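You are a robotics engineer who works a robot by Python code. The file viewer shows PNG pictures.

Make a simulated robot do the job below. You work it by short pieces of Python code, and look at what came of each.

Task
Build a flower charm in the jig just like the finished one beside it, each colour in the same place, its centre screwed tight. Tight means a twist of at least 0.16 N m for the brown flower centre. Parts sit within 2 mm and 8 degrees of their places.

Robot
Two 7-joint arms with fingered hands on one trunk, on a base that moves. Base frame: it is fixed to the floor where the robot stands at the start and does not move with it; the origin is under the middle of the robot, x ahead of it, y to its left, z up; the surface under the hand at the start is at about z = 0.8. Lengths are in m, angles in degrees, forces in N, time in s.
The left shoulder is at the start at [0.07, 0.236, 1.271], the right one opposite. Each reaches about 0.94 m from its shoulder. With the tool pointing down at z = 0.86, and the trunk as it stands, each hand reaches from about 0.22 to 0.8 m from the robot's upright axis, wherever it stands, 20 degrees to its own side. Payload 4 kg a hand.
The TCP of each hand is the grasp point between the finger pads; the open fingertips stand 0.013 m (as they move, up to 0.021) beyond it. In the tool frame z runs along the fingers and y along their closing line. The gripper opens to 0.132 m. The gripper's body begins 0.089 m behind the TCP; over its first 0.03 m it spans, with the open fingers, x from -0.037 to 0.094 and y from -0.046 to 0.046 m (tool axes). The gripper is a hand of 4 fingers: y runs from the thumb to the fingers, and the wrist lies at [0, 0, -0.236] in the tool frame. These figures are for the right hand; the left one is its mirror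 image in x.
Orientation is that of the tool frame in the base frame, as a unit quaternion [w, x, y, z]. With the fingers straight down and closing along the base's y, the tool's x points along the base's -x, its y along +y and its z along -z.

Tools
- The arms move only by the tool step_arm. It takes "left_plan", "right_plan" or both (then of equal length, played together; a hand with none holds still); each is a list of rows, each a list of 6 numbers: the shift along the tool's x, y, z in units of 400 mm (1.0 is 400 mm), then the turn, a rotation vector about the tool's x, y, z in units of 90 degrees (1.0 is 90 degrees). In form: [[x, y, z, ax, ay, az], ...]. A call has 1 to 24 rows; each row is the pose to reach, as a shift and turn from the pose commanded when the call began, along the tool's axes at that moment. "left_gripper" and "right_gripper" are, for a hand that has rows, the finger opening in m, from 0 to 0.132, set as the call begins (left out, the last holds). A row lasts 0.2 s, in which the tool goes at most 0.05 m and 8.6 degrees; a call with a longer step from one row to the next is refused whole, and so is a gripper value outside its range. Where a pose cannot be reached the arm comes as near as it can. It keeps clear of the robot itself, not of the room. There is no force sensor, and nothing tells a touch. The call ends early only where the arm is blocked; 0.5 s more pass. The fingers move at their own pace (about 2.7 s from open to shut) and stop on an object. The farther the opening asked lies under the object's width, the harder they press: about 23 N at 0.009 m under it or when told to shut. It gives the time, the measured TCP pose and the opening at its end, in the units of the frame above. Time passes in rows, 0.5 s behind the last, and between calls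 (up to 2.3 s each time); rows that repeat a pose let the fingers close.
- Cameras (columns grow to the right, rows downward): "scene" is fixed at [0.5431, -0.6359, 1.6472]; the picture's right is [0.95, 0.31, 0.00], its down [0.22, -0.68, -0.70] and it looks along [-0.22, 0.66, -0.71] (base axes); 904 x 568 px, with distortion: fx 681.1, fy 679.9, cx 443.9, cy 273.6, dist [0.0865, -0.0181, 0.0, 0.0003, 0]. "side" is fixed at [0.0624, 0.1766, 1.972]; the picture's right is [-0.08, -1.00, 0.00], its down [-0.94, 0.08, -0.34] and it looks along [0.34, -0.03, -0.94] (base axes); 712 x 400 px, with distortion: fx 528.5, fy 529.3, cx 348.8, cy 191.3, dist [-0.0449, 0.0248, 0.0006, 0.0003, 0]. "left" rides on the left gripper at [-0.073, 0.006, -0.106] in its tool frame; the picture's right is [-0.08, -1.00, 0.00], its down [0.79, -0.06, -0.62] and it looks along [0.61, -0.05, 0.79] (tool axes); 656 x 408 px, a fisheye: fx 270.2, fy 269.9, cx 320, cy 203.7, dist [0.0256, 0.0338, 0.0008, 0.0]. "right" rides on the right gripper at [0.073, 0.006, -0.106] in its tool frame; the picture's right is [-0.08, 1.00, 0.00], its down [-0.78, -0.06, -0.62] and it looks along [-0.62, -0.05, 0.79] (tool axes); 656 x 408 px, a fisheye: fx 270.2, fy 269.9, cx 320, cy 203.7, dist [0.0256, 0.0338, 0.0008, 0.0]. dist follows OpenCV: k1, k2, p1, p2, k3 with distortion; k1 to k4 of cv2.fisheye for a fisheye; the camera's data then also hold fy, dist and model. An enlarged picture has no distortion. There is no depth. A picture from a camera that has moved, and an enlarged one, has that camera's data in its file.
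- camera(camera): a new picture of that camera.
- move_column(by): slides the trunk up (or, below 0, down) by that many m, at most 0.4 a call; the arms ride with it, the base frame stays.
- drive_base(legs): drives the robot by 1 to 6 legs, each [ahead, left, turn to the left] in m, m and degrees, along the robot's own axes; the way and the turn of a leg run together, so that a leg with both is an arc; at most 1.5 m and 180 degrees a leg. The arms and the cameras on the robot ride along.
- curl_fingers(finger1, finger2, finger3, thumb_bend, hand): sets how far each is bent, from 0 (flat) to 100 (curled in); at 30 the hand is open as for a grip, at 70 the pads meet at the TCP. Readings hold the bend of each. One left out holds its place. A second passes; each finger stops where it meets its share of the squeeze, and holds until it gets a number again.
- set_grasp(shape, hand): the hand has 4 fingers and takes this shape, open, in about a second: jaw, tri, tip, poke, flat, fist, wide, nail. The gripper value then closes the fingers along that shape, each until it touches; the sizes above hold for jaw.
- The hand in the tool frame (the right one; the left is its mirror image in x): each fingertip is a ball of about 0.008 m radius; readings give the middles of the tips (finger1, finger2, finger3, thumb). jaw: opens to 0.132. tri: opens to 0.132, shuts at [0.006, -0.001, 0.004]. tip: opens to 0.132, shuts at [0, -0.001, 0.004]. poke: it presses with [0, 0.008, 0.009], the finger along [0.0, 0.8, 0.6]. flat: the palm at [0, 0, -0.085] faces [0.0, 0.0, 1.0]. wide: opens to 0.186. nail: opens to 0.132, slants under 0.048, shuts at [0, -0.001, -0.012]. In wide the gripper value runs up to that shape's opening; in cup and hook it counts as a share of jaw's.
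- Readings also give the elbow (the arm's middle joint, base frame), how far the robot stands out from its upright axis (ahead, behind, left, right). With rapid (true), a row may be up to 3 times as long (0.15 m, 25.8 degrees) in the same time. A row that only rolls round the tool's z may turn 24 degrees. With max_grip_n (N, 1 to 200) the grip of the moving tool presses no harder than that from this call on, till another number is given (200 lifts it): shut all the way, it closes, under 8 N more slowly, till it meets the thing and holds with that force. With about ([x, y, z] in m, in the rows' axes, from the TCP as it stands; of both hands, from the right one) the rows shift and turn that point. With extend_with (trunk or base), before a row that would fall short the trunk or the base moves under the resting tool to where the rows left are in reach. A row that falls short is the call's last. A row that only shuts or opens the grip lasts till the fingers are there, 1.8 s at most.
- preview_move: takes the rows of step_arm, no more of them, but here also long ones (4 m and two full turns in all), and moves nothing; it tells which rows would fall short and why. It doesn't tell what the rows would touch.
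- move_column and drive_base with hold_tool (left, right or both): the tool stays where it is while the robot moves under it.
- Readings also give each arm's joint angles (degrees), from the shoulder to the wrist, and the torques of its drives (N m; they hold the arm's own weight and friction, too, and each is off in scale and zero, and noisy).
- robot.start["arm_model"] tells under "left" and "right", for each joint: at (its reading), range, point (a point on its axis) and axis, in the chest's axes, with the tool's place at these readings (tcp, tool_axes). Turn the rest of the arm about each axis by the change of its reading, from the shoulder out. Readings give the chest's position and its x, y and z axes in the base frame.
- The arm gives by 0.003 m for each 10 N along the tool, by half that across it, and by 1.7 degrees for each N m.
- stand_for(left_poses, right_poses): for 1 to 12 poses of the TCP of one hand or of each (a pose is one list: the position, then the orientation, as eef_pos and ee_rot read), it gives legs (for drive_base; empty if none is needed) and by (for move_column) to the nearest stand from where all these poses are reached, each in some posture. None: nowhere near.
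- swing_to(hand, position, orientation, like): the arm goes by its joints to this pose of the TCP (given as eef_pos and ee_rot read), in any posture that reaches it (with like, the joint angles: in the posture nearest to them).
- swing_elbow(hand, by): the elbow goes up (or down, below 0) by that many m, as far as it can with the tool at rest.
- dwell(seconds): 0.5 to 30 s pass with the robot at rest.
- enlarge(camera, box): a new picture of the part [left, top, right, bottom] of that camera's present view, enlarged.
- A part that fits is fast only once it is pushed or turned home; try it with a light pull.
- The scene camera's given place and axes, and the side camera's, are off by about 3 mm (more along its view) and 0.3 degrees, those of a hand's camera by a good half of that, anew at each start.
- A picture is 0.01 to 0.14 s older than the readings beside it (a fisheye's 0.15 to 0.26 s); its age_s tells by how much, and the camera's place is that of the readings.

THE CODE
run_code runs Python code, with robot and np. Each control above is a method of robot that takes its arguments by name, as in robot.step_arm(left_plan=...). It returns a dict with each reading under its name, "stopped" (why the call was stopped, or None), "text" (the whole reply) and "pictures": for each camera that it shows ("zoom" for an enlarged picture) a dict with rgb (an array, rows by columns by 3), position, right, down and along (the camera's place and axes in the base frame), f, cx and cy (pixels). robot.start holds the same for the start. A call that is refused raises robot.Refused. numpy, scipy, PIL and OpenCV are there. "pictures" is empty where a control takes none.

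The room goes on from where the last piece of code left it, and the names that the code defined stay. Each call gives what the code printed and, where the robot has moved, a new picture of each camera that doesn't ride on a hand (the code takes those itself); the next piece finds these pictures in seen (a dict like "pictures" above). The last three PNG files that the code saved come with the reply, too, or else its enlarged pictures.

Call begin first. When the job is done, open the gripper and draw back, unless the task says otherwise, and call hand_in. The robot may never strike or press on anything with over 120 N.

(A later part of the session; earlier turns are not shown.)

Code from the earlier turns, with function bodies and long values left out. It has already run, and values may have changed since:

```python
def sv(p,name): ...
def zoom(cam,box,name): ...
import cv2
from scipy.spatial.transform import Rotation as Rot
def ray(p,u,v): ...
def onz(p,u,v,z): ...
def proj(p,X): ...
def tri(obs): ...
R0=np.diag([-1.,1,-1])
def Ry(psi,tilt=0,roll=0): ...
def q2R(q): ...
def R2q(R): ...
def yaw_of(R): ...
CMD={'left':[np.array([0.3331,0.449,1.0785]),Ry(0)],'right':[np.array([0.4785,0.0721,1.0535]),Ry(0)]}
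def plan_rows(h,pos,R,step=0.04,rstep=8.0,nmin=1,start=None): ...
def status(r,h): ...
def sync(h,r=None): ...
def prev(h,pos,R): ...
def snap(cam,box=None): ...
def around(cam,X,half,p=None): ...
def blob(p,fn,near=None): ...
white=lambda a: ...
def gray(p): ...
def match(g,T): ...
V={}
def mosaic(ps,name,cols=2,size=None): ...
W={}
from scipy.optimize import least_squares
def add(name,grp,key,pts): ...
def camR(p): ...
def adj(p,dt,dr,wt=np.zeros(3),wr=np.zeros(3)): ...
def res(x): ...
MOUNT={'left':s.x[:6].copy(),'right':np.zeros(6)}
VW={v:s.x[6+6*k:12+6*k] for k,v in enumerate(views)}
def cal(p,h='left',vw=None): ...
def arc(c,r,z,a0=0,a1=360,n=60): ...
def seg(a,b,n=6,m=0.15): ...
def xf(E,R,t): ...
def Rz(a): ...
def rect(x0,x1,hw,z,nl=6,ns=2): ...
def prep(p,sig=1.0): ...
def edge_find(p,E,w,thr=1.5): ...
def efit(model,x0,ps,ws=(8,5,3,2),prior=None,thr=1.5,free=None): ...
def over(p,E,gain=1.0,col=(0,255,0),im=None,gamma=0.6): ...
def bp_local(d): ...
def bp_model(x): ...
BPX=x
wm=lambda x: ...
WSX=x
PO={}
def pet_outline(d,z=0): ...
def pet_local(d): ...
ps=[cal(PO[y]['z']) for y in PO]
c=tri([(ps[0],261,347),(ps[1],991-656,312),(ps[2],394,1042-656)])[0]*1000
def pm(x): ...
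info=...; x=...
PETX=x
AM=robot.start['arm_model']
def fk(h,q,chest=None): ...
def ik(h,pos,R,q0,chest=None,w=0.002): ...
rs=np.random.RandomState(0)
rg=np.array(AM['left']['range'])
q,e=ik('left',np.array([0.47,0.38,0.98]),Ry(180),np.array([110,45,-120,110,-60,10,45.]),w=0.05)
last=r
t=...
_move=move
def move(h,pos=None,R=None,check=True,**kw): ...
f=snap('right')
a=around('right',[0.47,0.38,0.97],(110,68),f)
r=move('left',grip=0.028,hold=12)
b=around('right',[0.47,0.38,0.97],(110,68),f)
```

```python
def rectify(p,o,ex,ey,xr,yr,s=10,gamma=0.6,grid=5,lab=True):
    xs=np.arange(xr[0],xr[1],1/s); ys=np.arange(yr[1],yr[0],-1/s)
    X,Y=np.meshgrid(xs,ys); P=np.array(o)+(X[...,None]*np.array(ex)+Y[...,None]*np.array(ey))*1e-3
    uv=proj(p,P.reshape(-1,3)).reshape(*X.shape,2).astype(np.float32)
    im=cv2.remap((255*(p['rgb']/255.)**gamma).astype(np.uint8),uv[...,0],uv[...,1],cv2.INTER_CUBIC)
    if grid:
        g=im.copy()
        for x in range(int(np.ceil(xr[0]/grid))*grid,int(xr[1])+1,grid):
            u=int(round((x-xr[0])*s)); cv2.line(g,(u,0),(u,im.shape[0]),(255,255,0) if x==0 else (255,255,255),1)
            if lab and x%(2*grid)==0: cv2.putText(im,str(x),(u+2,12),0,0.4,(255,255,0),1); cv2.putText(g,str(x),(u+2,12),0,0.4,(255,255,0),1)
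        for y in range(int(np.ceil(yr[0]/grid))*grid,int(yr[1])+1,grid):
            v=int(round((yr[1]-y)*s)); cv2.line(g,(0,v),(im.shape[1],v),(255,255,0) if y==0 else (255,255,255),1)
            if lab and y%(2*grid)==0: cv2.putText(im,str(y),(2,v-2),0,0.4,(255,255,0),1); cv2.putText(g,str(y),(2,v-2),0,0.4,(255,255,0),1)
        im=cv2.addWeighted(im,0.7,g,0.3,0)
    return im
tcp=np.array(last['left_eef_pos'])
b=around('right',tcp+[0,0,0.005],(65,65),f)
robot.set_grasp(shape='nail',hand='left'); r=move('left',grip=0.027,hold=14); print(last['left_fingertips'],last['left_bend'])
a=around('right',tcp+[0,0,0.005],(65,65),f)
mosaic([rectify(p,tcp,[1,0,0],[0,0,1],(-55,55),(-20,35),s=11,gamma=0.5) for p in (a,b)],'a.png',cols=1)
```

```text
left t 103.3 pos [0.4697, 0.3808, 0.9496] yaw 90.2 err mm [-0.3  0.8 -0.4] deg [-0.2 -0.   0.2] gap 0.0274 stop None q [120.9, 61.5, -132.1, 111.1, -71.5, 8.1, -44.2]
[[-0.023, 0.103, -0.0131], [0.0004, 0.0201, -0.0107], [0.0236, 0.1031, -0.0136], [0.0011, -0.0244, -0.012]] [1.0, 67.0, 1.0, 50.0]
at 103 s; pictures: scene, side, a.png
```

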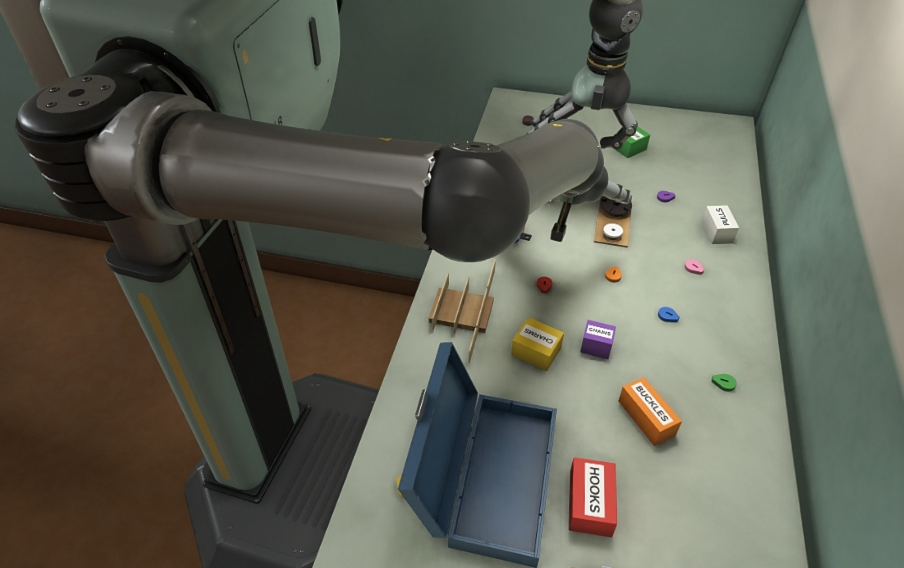

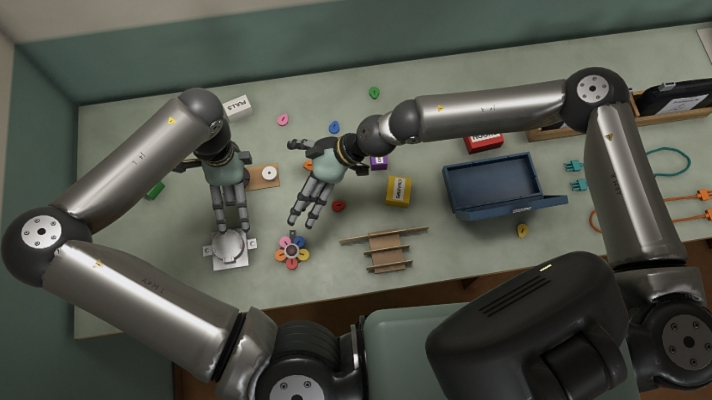

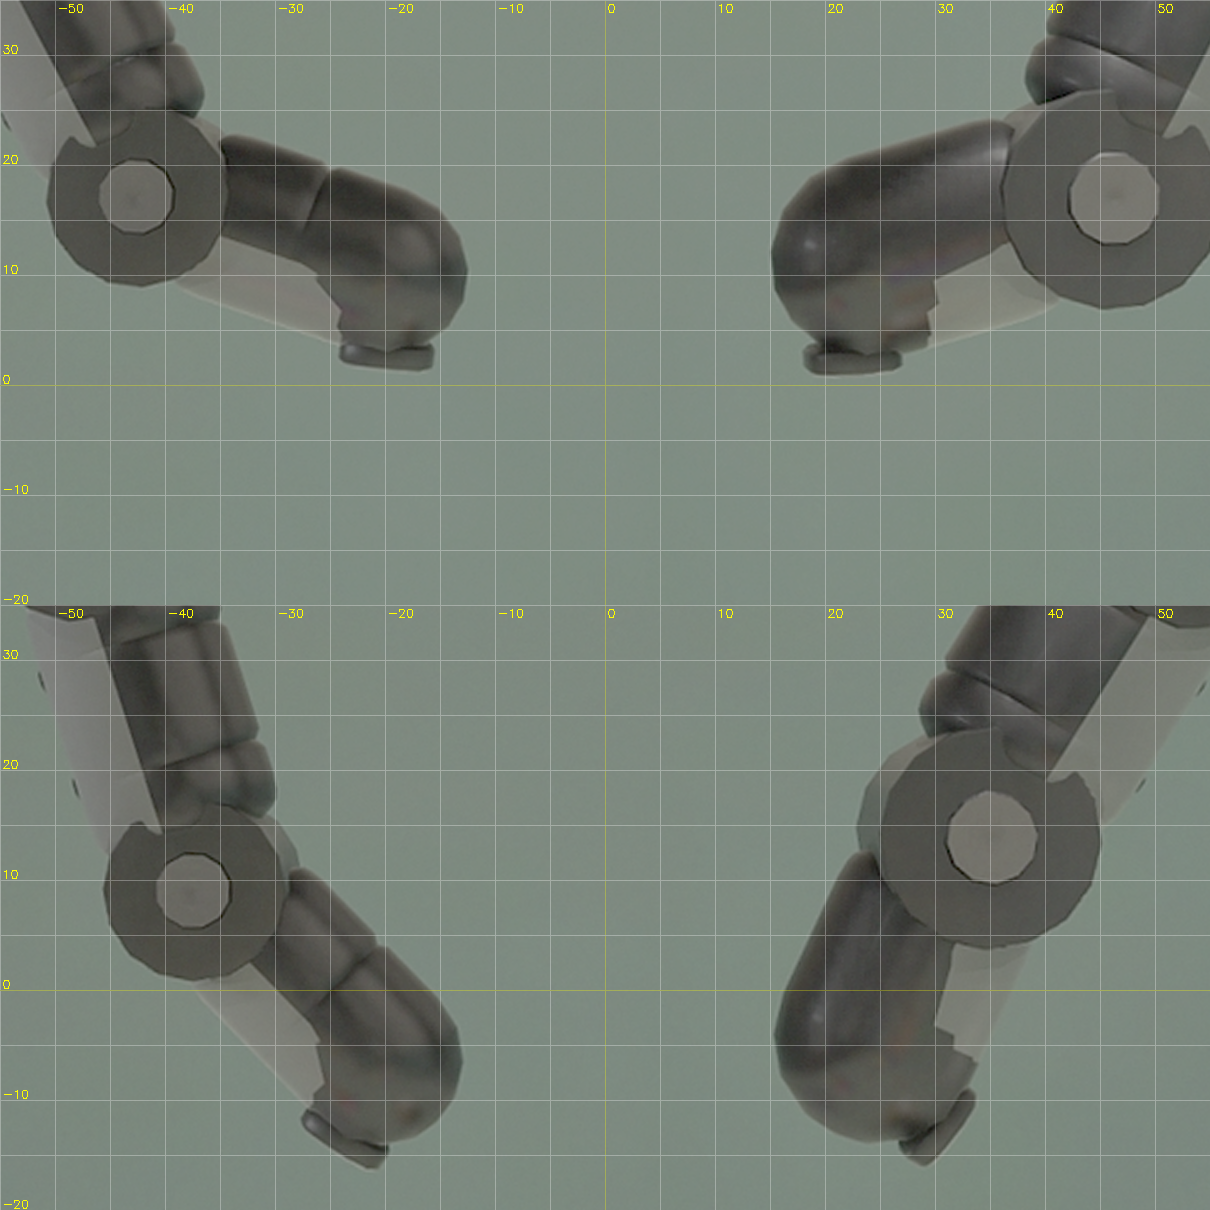

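```python
Ts=[];Rs=[]
for D in (V,W):
    for y in D:
        p=D[y]['full']; r=D[y]['r']; Rh=q2R(r['left_ee_rot'])@R0
        Ts.append(Rh.T@(p['position']-np.array(r['left_eef_pos']))); Rs.append(Rh.T@camR(p))
Ts=np.array(Ts); print(Ts*1000,Ts.mean(0)*1000); Rm=Rot.from_matrix(np.array(Rs)).mean(); print(Rm.as_matrix(), (Rot.from_matrix(np.array(Rs))*Rm.inv()).as_rotvec(degrees=True))
CAMH={'left':(Ts.mean(0),Rm.as_matrix())}
def jig_local(d):
    Rj,r0,r1,hl,h,k0,k1,y0,y1=d
    E=[arc((0,0),Rj,0,25,335,70)]
    for a in (72,144,216,288): E.append(xf(rect(r0,r1,hl,h,3,5)[:6],Rz(a),0)); E.append(xf(np.r_[seg((r0,-hl,h),(r0,hl,h),6),seg((r1,-hl,h),(r1,hl,h),6)],Rz(a),0))
    for sg in (1,-1): E.append(xf(rect(k0,k1,(y1-y0)/2,h,6,3),np.eye(3),[0,sg*(y0+y1)/2,0]))
    return np.concatenate(E)
def jig_model(x): return xf(jig_local(x[4:]),Rz(x[3]),x[:3])
ps=[cal(W[y]['jg'],vw=VW[('W',y)]) for y in [0,90,180,270]]
x,info=efit(jig_model,[372.2,422.55,826.5,184.2,35.5,30.8,34.8,5,3,30,40,8.2,12.2],ps,ws=(5,4,3,2,2),thr=1.0); print(x,info); JGX=x
mosaic([over(p,jig_model(x),gamma=0.8) for p in ps],'a.png')
```

```text
[[ 72.9013   5.6329 105.3697]
 [ 73.5072   7.1959 107.3082]
 [ 73.9237   6.1878 105.8167]
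 [ 73.1976   5.2047 105.1245]
 [ 73.5913   5.6044 105.8085]
 [ 72.6409   6.8234 106.6412]
 [ 72.9599   6.2441 107.4097]
 [ 73.5391   5.4824 106.7541]] [ 73.2826   6.047  106.2791]
[[ 0.0776 -0.7854 -0.6141]
 [-0.997  -0.0612 -0.0477]
 [-0.0001  0.616  -0.7878]] [[-0.022   0.0291 -0.0577]
 [ 0.1207  0.0837 -0.0334]
 [-0.0145 -0.0061  0.0463]
 [ 0.1493  0.0005 -0.0792]
 [-0.043   0.0138  0.0163]
 [-0.1232  0.0583 -0.0421]
 [-0.001  -0.1168 -0.0118]
 [-0.0661 -0.0624  0.1615]]
[372.3171 422.4233 827.8133 184.4675  35.6841  30.3972  34.4692   5.0689   2.4197  31.0092  40.3395   7.9677  12.6498] {'n': 689, 'inl': 454, 'med': 0.59}
at 103 s; pictures: a.png
```

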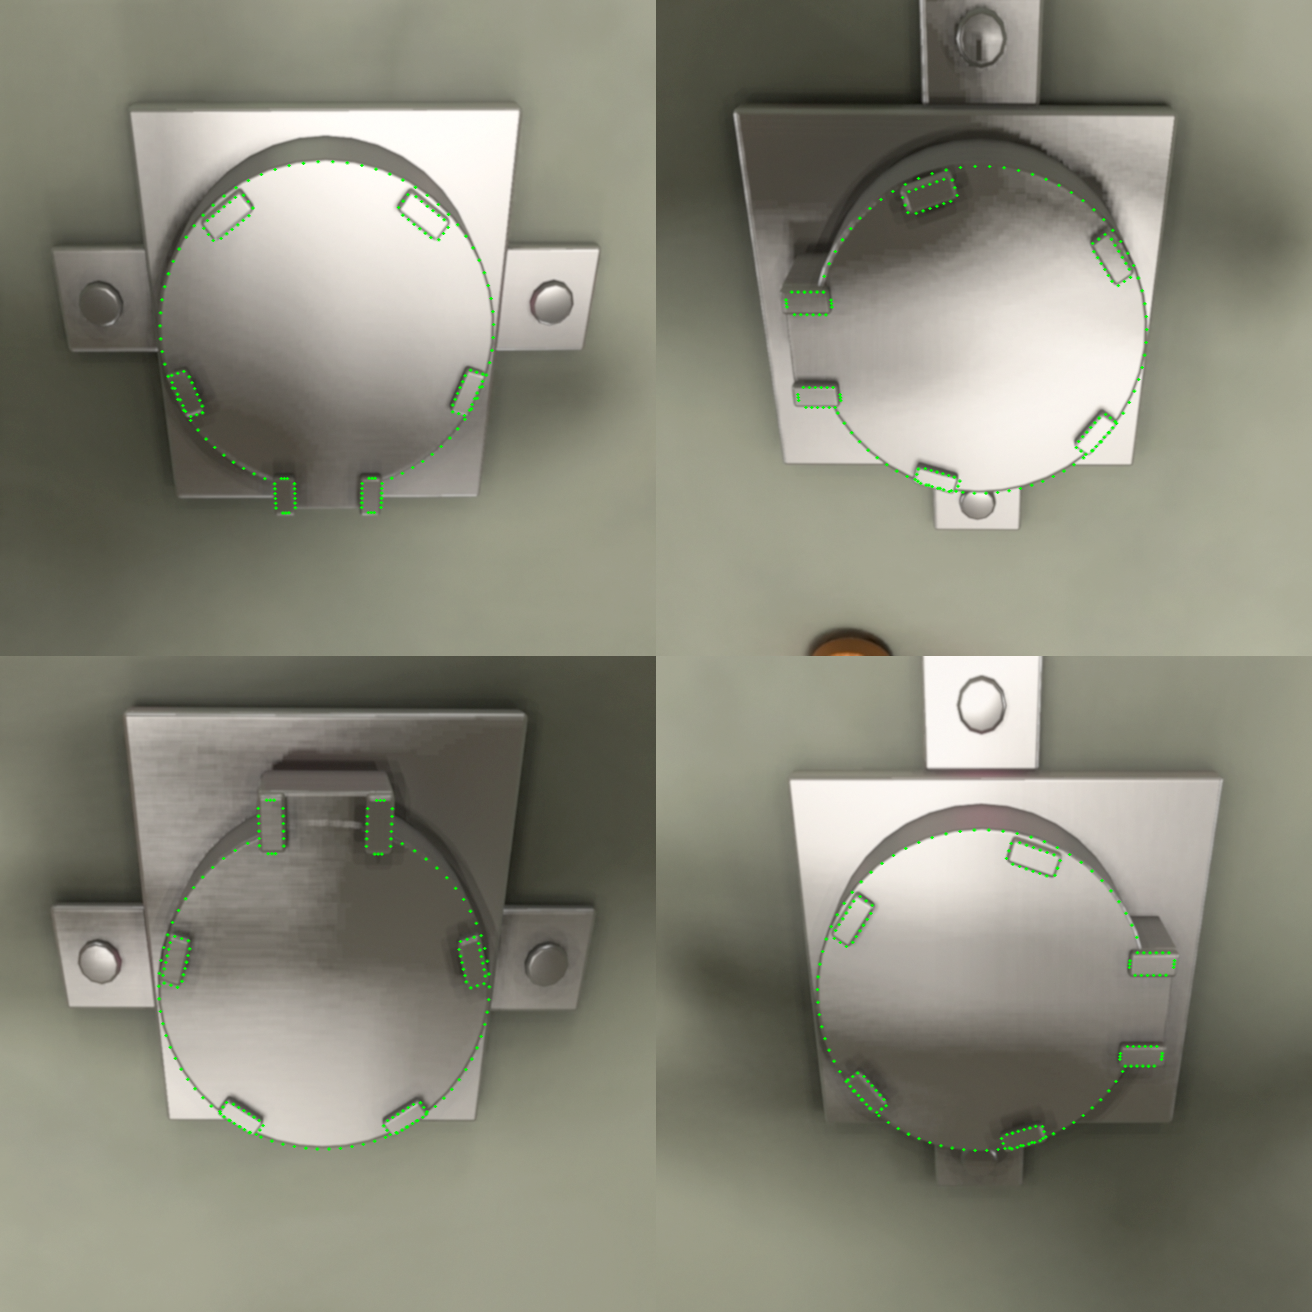

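```python
CAMH['left']=(np.array([0.073,0.006,0.106]),Rm.as_matrix())
def inhand(p,h='left'):
    q={k:v for k,v in p.items() if k not in('_g','mask')}; t,R=CAMH[h]; q['position']=t.copy(); q['right'],q['down'],q['along']=R.T
    return cal(q,h)
def tipsH(h='left',r=None):
    r=r or last; return np.array(r[h+'_fingertips'])*[-1000,1000,-1000]
def finger_caps(h='left',r=None):
    r=r or last; T=tipsH(h,r); sh=r[h+'_shape']
    if sh=='nail' and r[h+'_finger_gap']<0.05: a,b=(0,22.5,6.5),(0,-22,5)
    else: a,b=(0,17,15),(0,-10,19)
    f=T[1].copy(); t=T[3].copy(); f[0]=t[0]=0
    return [(f,f+a,8.5),(f+a,f+a+(0,12,25),9.5),(t,t+b,10),(t+b,t+b+(0,-12,25),11)]
def capmask(p,caps,margin=1.5,R=np.eye(3),t=np.zeros(3)):
    m=np.zeros(p['rgb'].shape[:2],np.uint8); sph=np.random.RandomState(0).randn(120,3); sph/=np.linalg.norm(sph,axis=1)[:,None]
    for a,b,r in caps:
        P=np.r_[a+sph*(r+margin),b+sph*(r+margin)]@R.T+t
        uv=np.clip(proj(p,P*1e-3),-4000,4000); cv2.fillConvexPoly(m,cv2.convexHull(uv.astype(np.int32)),1)
    return m>0
def R6(x): return Rz(x[3])@Rot.from_rotvec([x[4],x[5],0],degrees=True).as_matrix()
def place(E,x): return xf(E,R6(x),np.array(x[:3]))
def fit6(E,p,x0,ws=(12,8,5,3,2),prior=(10,10,10,10,0.3,0.3),thr=1.0):
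    x0=np.r_[x0,np.zeros(6-len(x0))]
    return efit(lambda x:place(E,x),x0,[p] if isinstance(p,dict) else p,ws=ws,prior=prior,thr=thr)
def toH(X,yaw,h='left',r=None):
    pos=np.array((r or last)[h+'_eef_pos'])*1000; Rh=CMD[h][1]@R0
    return np.r_[Rh.T@(np.array(X)-pos),(yaw-yaw_of(CMD[h][1])+180)%360-180]
def hsnap(XH,half,h='left',mask=True):
    f=dict(robot.start['pictures'][h]); f=inhand(f,h)
    p=around(h,np.array(XH[:3])*1e-3,half,f); q=inhand(p,h); q['raw']=p
    if mask: q['mask']=capmask(q,finger_caps(h))
    return q
def show(p,Es,gamma=0.6):
    im=None
    for E,c in zip(Es,[(0,255,0),(255,0,255),(0,255,255),(255,255,0)]): im=over(p,E,im=im,col=c,gamma=gamma)
    if p.get('mask') is not None:
        cs,_=cv2.findContours(p['mask'].astype(np.uint8),cv2.RETR_EXTERNAL,cv2.CHAIN_APPROX_NONE); cv2.drawContours(im,cs,-1,(90,90,200),1)
    return im
BPL=bp_local([30,19.5,29.5,0.85,6.9,53.4,7.1,5.8,7.75]); JGL=jig_local(JGX[4:])
move('right',[0.50,0.19,0.95],Ry(85,-45))
move('right',[0.50,0.20,0.89],Ry(85,-45))
robot.set_grasp(shape='tip',hand='left')
move('left',[0.5345,0.3992,0.95],Ry(170),grip=0.02)
move('left',[0.5345,0.3992,0.92],Ry(234.2))
move('left',[0.5345,0.3992,0.862],Ry(234.2),hold=3)
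x0=toH(BPX[:3],BPX[3]); p=hsnap(x0,100); x,info=fit6(BPL,p,x0); print(x0,x,info,tipsH())
pr=around('right',[0.5345,0.3992,0.835],55)
mosaic([show(p,[place(BPL,x)]),np.rot90(over(pr,bp_model(BPX)),2)],'a.png')
```

```text
right t 104.3 pos [0.5018, 0.1916, 0.9464] yaw 85.3 err mm [ 1.8  1.6 -3.6] deg [-0.1 -0.   0.2] gap 0.1321 stop None q [95.5, 12.1, -116.0, 97.2, -19.8, 2.1, 0.9]
right t 105.2 pos [0.4993, 0.1977, 0.8881] yaw 85.3 err mm [-0.7 -2.3 -1.9] deg [-0.1 -0.   0.2] gap 0.1321 stop None q [90.1, 8.8, -119.8, 92.0, -15.3, 0.8, -2.4]
left t 108.7 pos [0.5337, 0.3993, 0.9494] yaw 170.4 err mm [-0.8  0.1 -0.6] deg [-0.1  0.2  0.4] gap 0.0244 stop None q [113.0, 55.5, -124.9, 94.3, -73.5, 11.7, 26.8]
left t 110.9 pos [0.5363, 0.4003, 0.9199] yaw -125.6 err mm [ 1.8  1.1 -0.1] deg [-0.3 -0.   0.2] gap 0.0208 stop None q [103.0, 56.9, -116.2, 92.0, -74.2, 6.5, 88.7]
left t 112.0 pos [0.5346, 0.3995, 0.8607] yaw -125.9 err mm [ 0.1  0.3 -1.3] deg [-0.1  0.1 -0.1] gap 0.0208 stop None q [95.1, 54.9, -117.5, 88.4, -66.7, 3.5, 87.6]
[  0.2678   0.0704 -45.1479 -90.0295] [ -0.6324  -0.684  -44.6838 -89.663   -2.0572  -1.0632] {'n': 143, 'inl': 93, 'med': 0.73} [[ 22.9 101.9  11.3]
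 [  0.6  17.8  -5. ]
 [-22.7 102.4  12.1]
 [  0.2 -20.6  -3.1]]
at 112 s; pictures: scene, side, a.png
```

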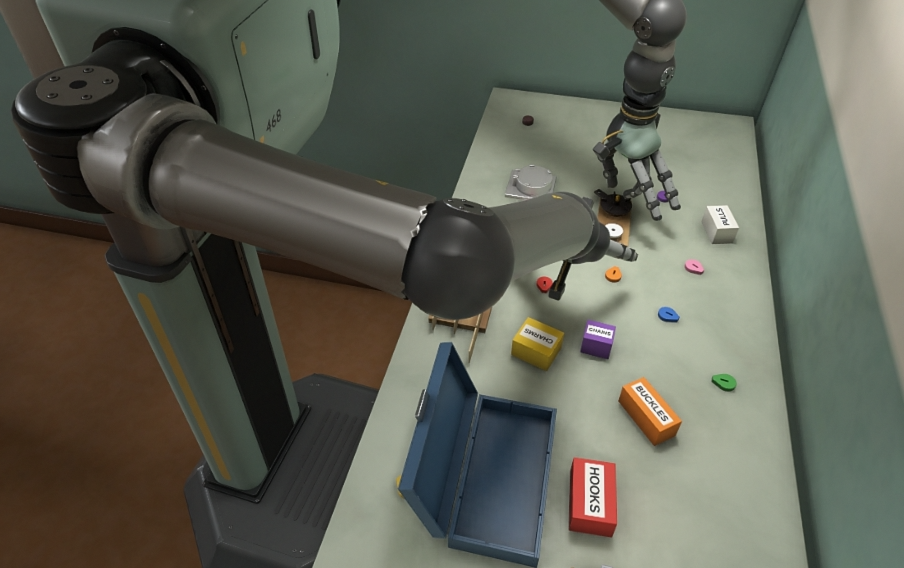

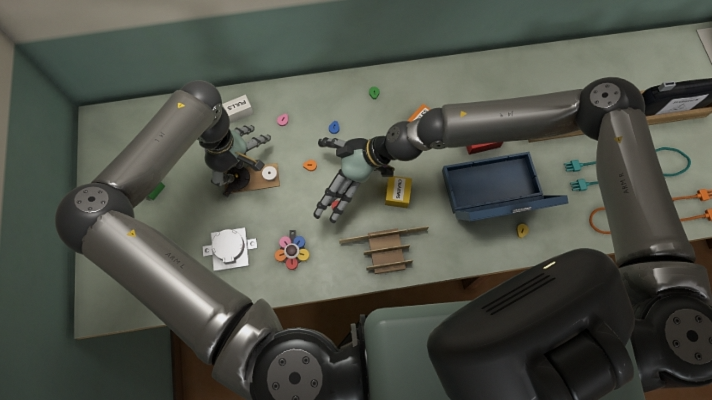

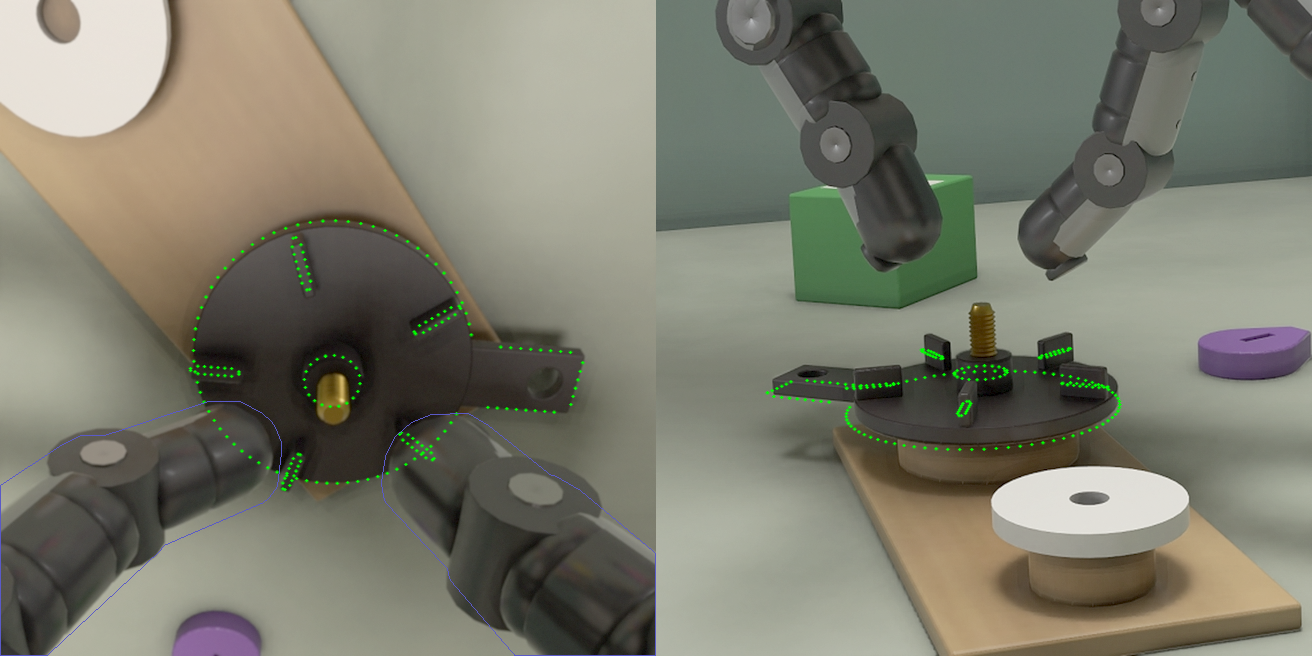

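```python
def efit(model,x0,ps,ws=(8,5,3,2),prior=None,thr=1.5,xp=None):
    x=np.array(x0,float); xp=x.copy() if xp is None else np.array(xp,float); prior=np.full(len(x),100.) if prior is None else np.array(prior,float)
    def ML(x):
        E=model(x); return E if isinstance(E,list) else [E]*len(ps)
    for w in ws:
        ob=[edge_find(p,e,w,thr) for p,e in zip(ps,ML(x))]
        def f(y): return np.concatenate([(((proj(p,e[:,:3]*1e-3)-q)*nn).sum(1))[ok] for p,e,(q,nn,ok) in zip(ps,ML(y),ob)])
        r0=f(x); J=np.stack([(f(x+1e-4*np.eye(len(x))[i])-r0)/1e-4 for i in range(len(x))],1); J[abs(J)>1e3]=0
        d=np.zeros(len(x))
        for it in range(12):
            c=max(0.6,w/4)*(4 if it<2 else 2 if it<4 else 1); rr=r0+J@d; wt=1/(1+(rr/c)**2)/4
            A=J.T@(J*wt[:,None])+np.diag(1/prior**2); d=-np.linalg.solve(A,J.T@(wt*r0)+(x-xp)/prior**2)
        x=x+d; rr=r0+J@d
    return x,dict(n=len(rr),inl=int((abs(rr)<1).sum()),med=round(float(np.median(abs(rr))),2),sd=np.round(np.sqrt(np.diag(np.linalg.inv(A)))[:6],2))
# a body: list of (edges, outward normals or None, thickness); camera-facing walls use their lower edge
def normals(E,c=(0,0)):
    n=np.c_[E[:,4],-E[:,3],np.zeros(len(E))]; s=np.sign(((E[:,:2]-np.array(c))*n[:,:2]).sum(1)); return n*s[:,None]
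def body_edges(B,x,cam):
    R=R6(x); c=R.T@(np.array(cam)*1000-np.array(x[:3])); out=[]
    for E,n,th,mode in B:
        E=E.copy()
        if n is not None:
            face=((c-E[:,:3])*n).sum(1)>0
            if mode=='sil': E[face,2]-=th
            elif mode=='both':
                E2=E[face].copy(); E2[:,2]-=th; E=np.r_[E,E2]
            elif mode=='far': E=E[~face]
        out.append(E)
    return xf(np.concatenate(out),R,np.array(x[:3]))
def fitB(B,p,x0,ws=(12,8,5,3,2,2),prior=(10,10,10,10,0.3,0.3),thr=1.0):
    x0=np.r_[x0,np.zeros(6-len(x0))]; x=x0.copy(); ps=[p] if isinstance(p,dict) else p
    for w in ws:
        Ri=R6(x); L=[xf(body_edges(B,x,q['position'])-np.r_[x[:3],0,0,0],Ri.T,0) for q in ps]
        x,info=efit(lambda y:[place(E,y) for E in L],x,ps,ws=(w,),prior=prior,thr=thr,xp=x0)
    return x,info
def mkBP(Rr=30.0,th=3.0):
    rim=arc((0,0),Rr,0,18,342,90); tab=np.r_[seg((32,7.0,0),(53.3,7.0,0),10),seg((32,-7.0,0),(53.3,-7.0,0),10),seg((53.3,-7,0),(53.3,7,0),6)]
    ribs=np.concatenate([xf(rect(19.5,29.5,0.85,6.9),Rz(36+72*k),0) for k in range(5)])
    return [(rim,normals(rim),th,'sil'),(tab,normals(tab,(42,0)),th,'sil'),(ribs,None,0,''),(arc((0,0),5.8,7.75,n=16),None,0,'')]
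BPB=mkBP()
x,info=fitB(BPB,p,x0); print(x,info)
xr,info=fitB(BPB,pr,BPX[:4]+[0,0,3,0]); print(xr,info)
mosaic([show(p,[body_edges(BPB,x,p['position'])]),np.rot90(over(pr,body_edges(BPB,xr,pr['position'])),2)],'a.png')
ps=[cal(V[y]['bp'],vw=VW[('V',y)]) for y in V]
for Rr in (29.7,29.85,30,30.15):
  for th in (2.5,3,3.5): print(Rr,th,*fitB(mkBP(Rr,th),ps,BPX[:4],ws=(3,2,2)))
```

```text
[ -0.9596  -0.8063 -44.1878 -89.8124   0.036   -0.034 ] {'n': 163, 'inl': 112, 'med': 0.53, 'sd': array([0.15, 0.07, 0.32, 0.18, 0.24, 0.24])}
[536.5686 406.9838 817.4868 143.7598   0.012    0.1534] {'n': 193, 'inl': 114, 'med': 0.88, 'sd': array([0.26, 1.6 , 0.45, 0.41, 0.17, 0.16])}
29.7 2.5 [534.5063 399.1536 816.1101 144.0702  -0.1379   0.0736] {'n': 823, 'inl': 543, 'med': 0.67, 'sd': array([0.03, 0.03, 0.07, 0.06, 0.16, 0.13])}
29.7 3 [534.4993 399.1768 816.11   144.0377  -0.116    0.1201] {'n': 823, 'inl': 504, 'med': 0.75, 'sd': array([0.03, 0.03, 0.07, 0.06, 0.16, 0.13])}
29.7 3.5 [534.5223 399.2156 816.0687 144.0836  -0.0226   0.1116] {'n': 823, 'inl': 478, 'med': 0.86, 'sd': array([0.03, 0.03, 0.07, 0.06, 0.16, 0.13])}
29.85 2.5 [534.4924 399.251  815.8554 144.1246  -0.0106   0.0312] {'n': 814, 'inl': 550, 'med': 0.65, 'sd': array([0.03, 0.03, 0.07, 0.06, 0.16, 0.13])}
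29.85 3 [534.51   399.2884 815.8226 144.1059   0.0854   0.0637] {'n': 811, 'inl': 549, 'med': 0.68, 'sd': array([0.03, 0.03, 0.07, 0.06, 0.16, 0.13])}
29.85 3.5 [534.5275 399.2965 815.8112 144.1203   0.1223   0.0528] {'n': 814, 'inl': 560, 'med': 0.68, 'sd': array([0.03, 0.03, 0.06, 0.06, 0.16, 0.13])}
30 2.5 [534.5161 399.3104 815.6179 144.1142   0.1116  -0.0151] {'n': 810, 'inl': 575, 'med': 0.64, 'sd': array([0.03, 0.03, 0.07, 0.06, 0.16, 0.13])}
30 3 [534.5299 399.3095 815.6229 144.0841   0.1358  -0.0165] {'n': 817, 'inl': 604, 'med': 0.6, 'sd': array([0.03, 0.03, 0.06, 0.06, 0.15, 0.13])}
30 3.5 [534.5104 399.2834 815.6646 144.1033   0.0642  -0.0207] {'n': 810, 'inl': 606, 'med': 0.61, 'sd': array([0.03, 0.03, 0.06, 0.06, 0.15, 0.13])}
30.15 2.5 [534.5067 399.2893 815.5167 144.0888   0.1304  -0.1216] {'n': 809, 'inl': 525, 'med': 0.67, 'sd': array([0.03, 0.03, 0.07, 0.06, 0.16, 0.13])}
30.15 3 [534.4829 399.2585 815.5304 144.0489   0.0622  -0.1238] {'n': 810, 'inl': 525, 'med': 0.72, 'sd': array([0.03, 0.03, 0.07, 0.06, 0.16, 0.13])}
30.15 3.5 [534.4784 399.2277 815.5191 144.0632   0.0449  -0.1079] {'n': 804, 'inl': 509, 'med': 0.79, 'sd': array([0.03, 0.03, 0.07, 0.06, 0.15, 0.13])}
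at 112 s; pictures: a.png
```

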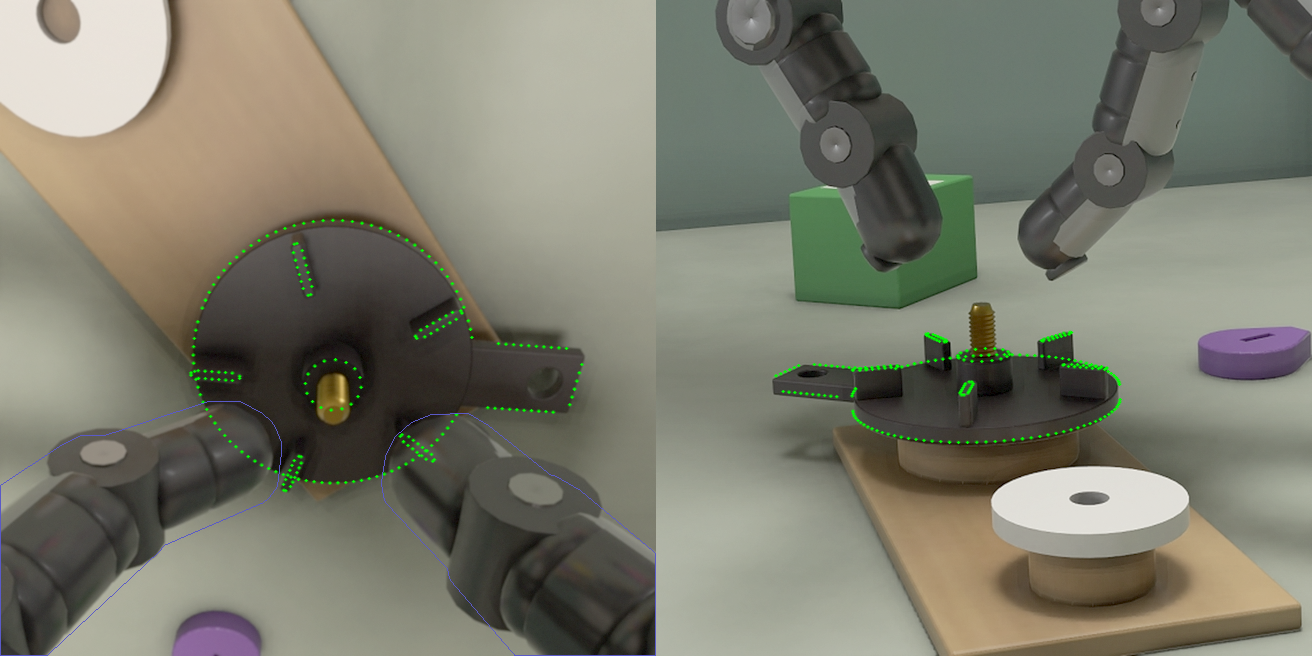

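```python
CV=[];CR=[]
def grabR():
    f=snap('right'); CR.append(dict(bp=around('right',BPX[:3]*1e-3,55,f),ws=around('right',WSX[:3]*1e-3,55,f),r=last))
grabR()
move('left',[0.5345,0.3992,0.92],grip=0.13,verbose=False)
move('right',[0.48,0.10,0.93],Ry(85,-40),hold=3); grabR()
def grabL():
    f=snap('left'); d=np.linalg.norm(f['position']-BPX[:3]*1e-3)
    CV.append(dict(bp=around('left',BPX[:3]*1e-3,max(55,min(110,14/d)),f),ws=around('left',WSX[:3]*1e-3,55,f),r=last))
for yw,pos in [(234,(0.535,0.40,0.87)),(234,(0.535,0.40,0.99)),(270,(0.535,0.44,0.93)),(270,(0.50,0.44,1.0)),(200,(0.57,0.40,0.95)),(180,(0.535,0.40,0.87)),(180,(0.535,0.38,1.0)),(180,(0.48,0.38,0.92)),(130,(0.535,0.40,0.87)),(90,(0.535,0.37,0.87)),(90,(0.535,0.36,0.99)),(90,(0.535,0.45,0.92)),(40,(0.535,0.38,0.87)),(0,(0.535,0.38,0.88)),(0,(0.535,0.38,1.0)),(0,(0.59,0.38,0.92))]:
    move('left',pos,Ry(yw),hold=3,verbose=False); grabL()
status(last,'left')
wr=arc((0,0),17.6,0); WSB=[(wr,normals(wr),4.0,'both'),(arc((0,0),3.51,0,n=20),None,0,'')]
ims=[]
for c in CV:
    p=cal(c['bp']); q=cal(c['ws'])
    c['xb'],i1=fitB(BPB,p,BPX[:4]+[0,0,1,0],prior=(10,10,10,10,0.15,0.15)); c['xw'],i2=fitB(WSB,q,np.r_[WSX[:3],0],ws=(16,12,8,5,3,2,2),prior=(10,10,10,1e-3,0.15,0.15)); c['ib'],c['iw']=i1,i2
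    print(np.round(p['position'],3),np.round(c['xb'][:4],1),i1['inl'],np.round(c['xw'][:3],1),i2['inl'],i2['n'])
    ims+=[over(p,body_edges(BPB,c['xb'],p['position'])),over(q,body_edges(WSB,c['xw'],q['position']),gamma=1)]
mosaic(ims,'a.png',cols=6,size=250)
```

```text
right t 114.3 pos [0.4801, 0.0993, 0.9284] yaw 84.9 err mm [ 0.1 -0.7 -1.6] deg [-0.  -0.1 -0.1] gap 0.1321 stop None q [96.2, 22.5, -121.4, 107.3, -20.5, -0.8, -3.7]
left t 140.2 pos [0.5933, 0.3811, 0.9203] yaw 0.0 err mm [3.3 1.1 0.3] deg [ 0.   0.2 -0. ] gap 0.1314 stop None q [102.8, 44.4, -125.1, 78.5, -66.1, 13.8, -145.7]
[0.497 0.337 0.975] [534.3 400.  816.4 144.2] 137 [539.9 322.7 816.8] 99 103
[0.497 0.337 1.095] [533.4 401.4 813.  144. ] 180 [538.8 323.9 813.9] 98 102
numpy/_core/fromnumeric.py:3860: RuntimeWarning: Mean of empty slice.
  return _methods._mean(a, axis=axis, dtype=dtype,
numpy/_core/_methods.py:144: RuntimeWarning: invalid value encountered in scalar divide
  ret = ret.dtype.type(ret / rcount)
[0.543 0.366 1.037] [535.3 397.9 814.2 144.3] 186 [540.1 321.9 815.7] 0 0
[0.507 0.368 1.105] [535.5 398.2 813.6 144.3] 185 [540.1 321.9 815.7] 0 0
[0.503 0.371 1.058] [533.6 399.4 814.7 144.3] 190 [539.3 321.9 815. ] 100 105
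[0.463 0.394 0.977] [535.  399.7 818.4 143.9] 133 [540.9 322.4 818.7] 106 107
[0.464 0.374 1.105] [534.1 399.7 812.7 144.1] 161 [539.5 322.4 813.9] 100 106
[0.407 0.374 1.027] [535.6 401.  816.5 144.2] 175 [541.3 323.7 816.7] 105 108
[0.486 0.452 0.978] [535.6 399.2 817.7 144.4] 145 [541.4 321.7 817.7] 107 107
[0.53  0.442 0.977] [535.2 399.4 816.7 144.5] 147 [540.8 321.9 816.7] 105 106
[0.53  0.434 1.095] [535.1 400.3 813.5 144.2] 150 [540.7 323.  813.7] 101 107
[0.531 0.525 1.025] [534.6 398.  815.6 144.1] 164 [540.2 320.2 814.8] 106 107
[0.588 0.429 0.975] [534.6 398.6 817.1 145.2] 152 [540.3 321.1 817. ] 105 106
[0.609 0.386 0.988] [533.9 399.3 818.3 144.6] 149 [539.6 321.8 818.3] 104 106
[0.608 0.387 1.106] [533.9 400.1 813.3 144.3] 171 [539.5 322.8 813.2] 100 107
[0.665 0.385 1.026] [532.8 399.1 816.2 144.3] 172 [538.2 321.8 815.6] 104 107
at 140 s; pictures: scene, side, a.png
```

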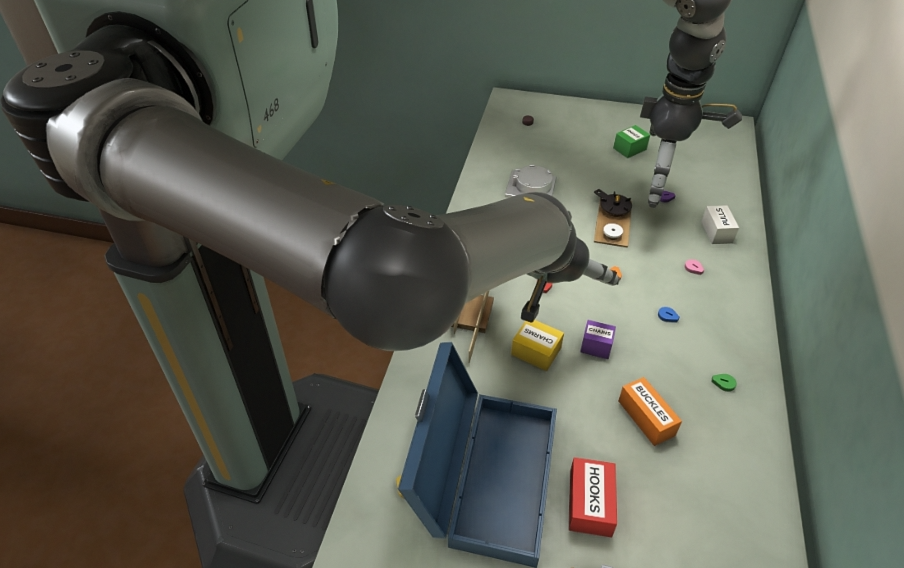

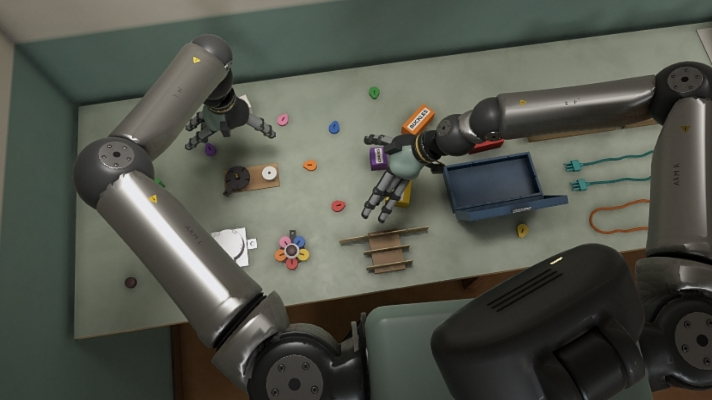

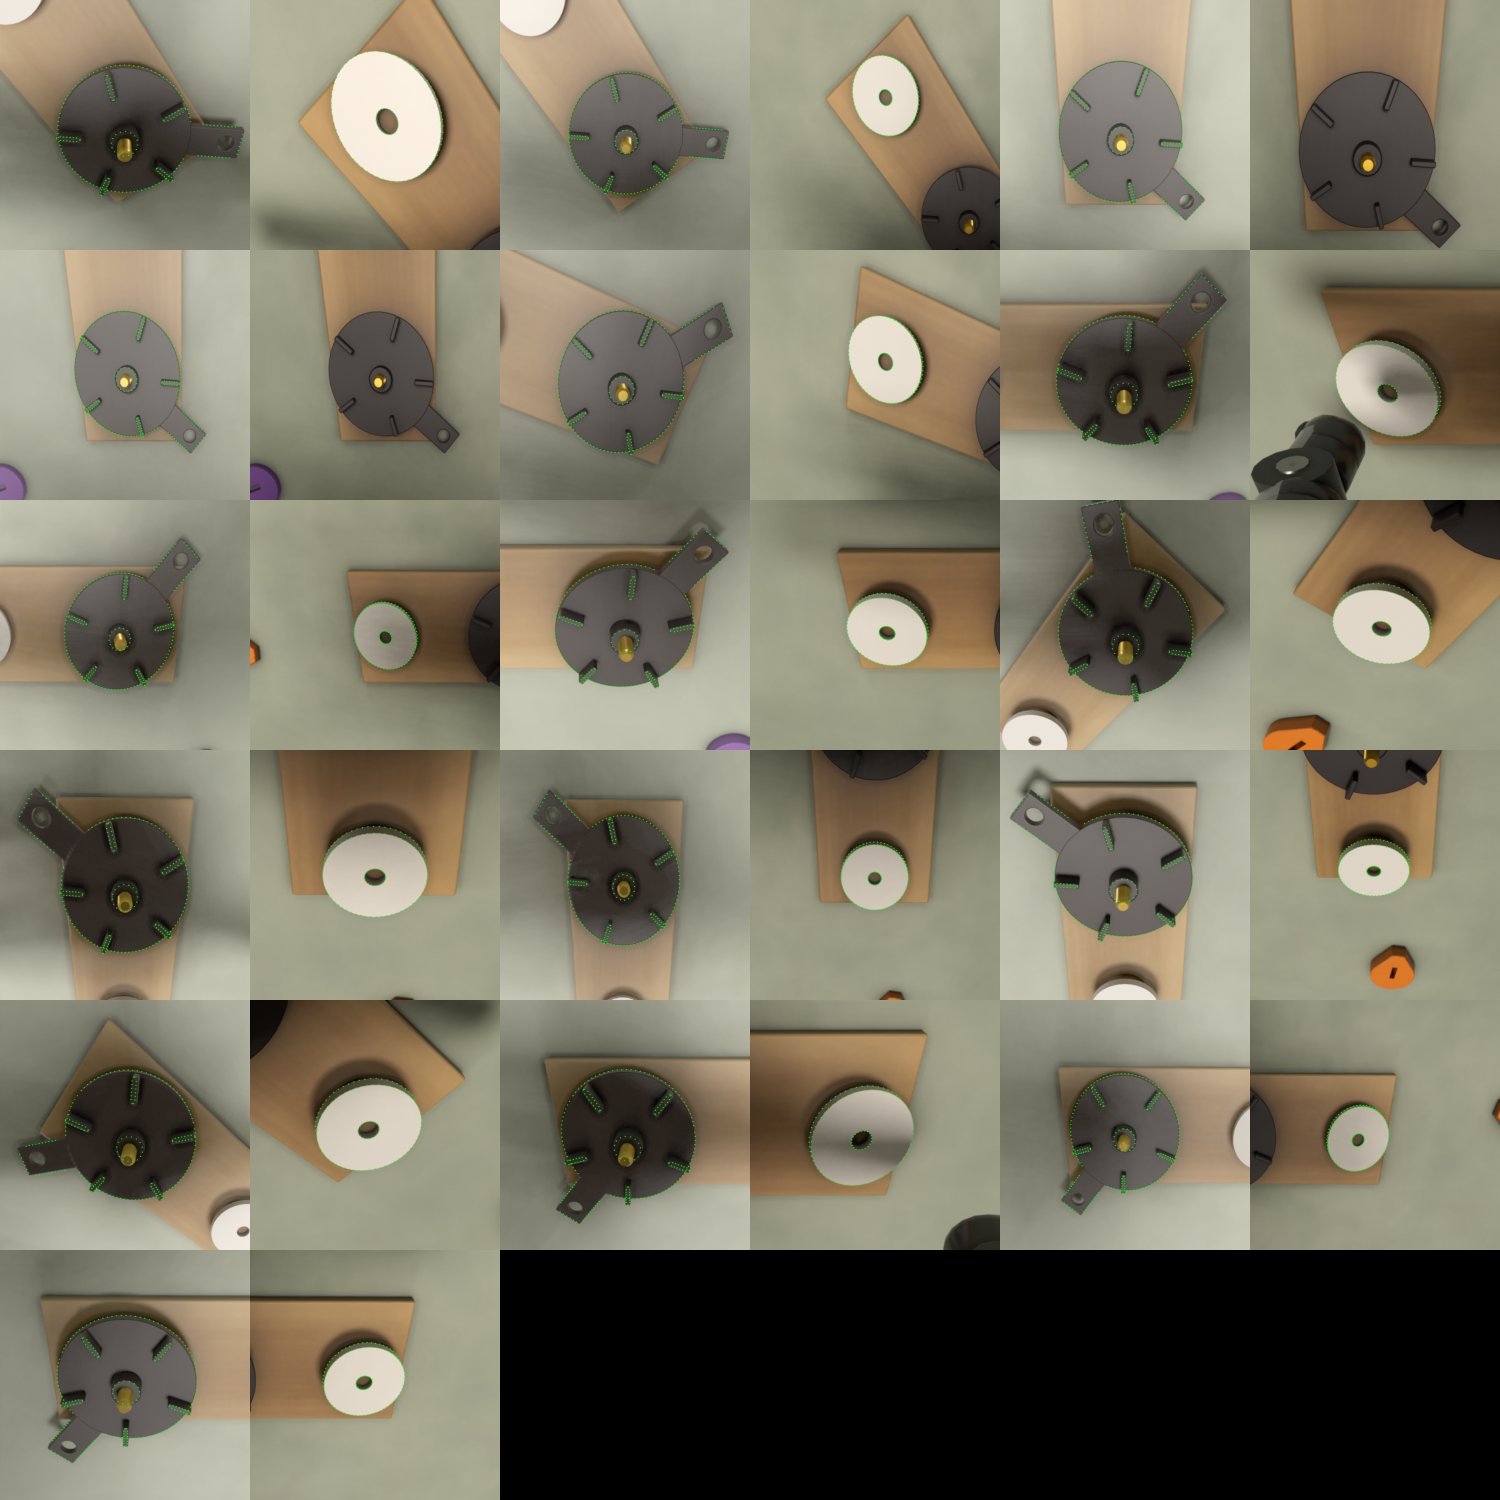

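```python
obs=[]
for c in CV:
    p=cal(c['bp']); R=camR(p)
    obs.append((0,c['bp'],R.T@(c['xb'][:3]-p['position']*1000)))
    if c['iw']['n']>50:
        q=cal(c['ws']); obs.append((1,c['ws'],camR(q).T@(c['xw'][:3]-q['position']*1000)))
def res(x):
    m=x[:6]; s=x[6]; X=x[7:].reshape(2,3); o=[]
    for k,p,t in obs:
        q=adj(p,m[:3]*1e-3,np.radians(m[3:])); o+=list((q['position']*1000+camR(q)@t*s-X[k])/0.7)
    return np.r_[o,m[:3]/1.8,m[3:]/0.17]
s=least_squares(res,np.r_[np.zeros(6),1,BPX[:3],WSX[:3]]); print(s.x,np.sqrt(np.mean(s.fun[:-6]**2))*0.7); print(np.sqrt(np.diag(np.linalg.inv(s.jac.T@s.jac))))
SC=s.x[6]; MOUNT_old=MOUNT['left'].copy(); MOUNT['left']=s.x[:6].copy(); CAL=s.x.copy()
print(camR(inhand(V[0]['full']))@s.x[:3])
print('bp',SC*np.array([30,19.5,29.5,0.85,6.9,53.4,7.1,5.8,7.75,3,20]),'ws',SC*np.array([17.6,3.51,4]),'jig',SC*JGX[4:])
```

```text
[ -0.2301   1.4691   1.0405  -0.1395   0.0886   0.2083   0.9703 534.5055 399.3087 822.191  539.701  324.2304 822.3914] 0.566669549329677
[0.4205 1.1516 1.4342 0.0917 0.1156 0.1193 0.002  0.1771 0.1768 1.8658 0.2432 0.2337 1.8667]
[-1.8103  0.0937  0.0889]
bp [29.1085 18.9205 28.6233  0.8247  6.6949 51.8131  6.889   5.6276  7.5197  2.9108 19.4056] ws [17.077   3.4057  3.8811] jig [34.6236 29.4939 33.4449  4.9183  2.3478 30.0876 39.1407  7.7309 12.2738]
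at 140 s; pictures: none, as the robot has not moved
```

```python
def scaleB(B,s): return [(np.c_[E[:,:3]*s,E[:,3:]],n,th*s,m) for E,n,th,m in B]
BPB=scaleB(mkBP(30,3.1),SC); WSB=scaleB(WSB,SC)
BPX=np.r_[CAL[7:10],144.25]; WSX=np.r_[CAL[10:13],0]
ps=[cal(W[y]['jg'],vw=VW[('W',y)]) for y in [0,90,180,270]]
x,info=efit(jig_model,np.r_[372.3,422.4,833.8,184.4,SC*JGX[4:]],ps,ws=(5,4,3,2,2),thr=1.0); print(x,info); JGX=x; JGL=jig_local(JGX[4:])
ps=[cal(PO[y]['z']) for y in PO]
def mkPET(d,th):
    o=pet_outline(d); return [(o,normals(o,(2,0)),th,'sil'),(rect(-d[4],d[4],d[5],0,10,3),None,0,'')]
def pm(x):
    B=mkPET(x[4:10],x[10]); out=[]
    for p,o in zip(ps,(x[11:13],x[13:15],x[15:17])):
        xx=np.r_[x[:3]+np.r_[o,0],x[3],0,0]; E=np.concatenate([b[0] for b in B]).copy(); n=B[0][1]
        face=FACE[len(out)]; E[:len(face)][face,2]-=x[10]; out.append(place(E,xx))
    return out
x0=np.r_[557.2,228.5,809.2,-96,PETX[4:10]*0.975,7.6,np.zeros(6)]
FACE=[]
for p in ps:
    B=mkPET(x0[4:10],7.6); c=Rz(x0[3]).T@(p['position']*1000-x0[:3]); FACE.append(((c-B[0][0][:,:3])*B[0][1]).sum(1)>0)
x,info=efit(pm,x0,ps,ws=(12,8,5,3,2,2),thr=1.0,prior=[10,10,0.3,10]+[10]*7+[0.7]*6); print(x,info); PETD=x[4:10].copy(); PETT=x[10]; PETX=x
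mosaic([over(p,e) for p,e in zip(ps,pm(x))],'a.png')
```

```text
[372.3502 422.4444 832.3544 184.2681  34.9963  29.9673  34.0659   4.9151   2.3914  30.3294  39.2944   7.764   12.1125] {'n': 661, 'inl': 325, 'med': 1.01, 'sd': array([0.05, 0.04, 0.18, 0.09, 0.05, 0.06])}
[557.1381 228.8282 809.292  -96.4225  13.4594   3.3344  16.2584   3.8367   5.5477   1.4277   6.9193  -0.186   -0.0469  -0.4467  -0.5133   0.6324   0.5618] {'n': 276, 'inl': 237, 'med': 0.39, 'sd': array([0.41, 0.42, 0.29, 0.27, 0.04, 0.09])}
at 140 s; pictures: a.png
```

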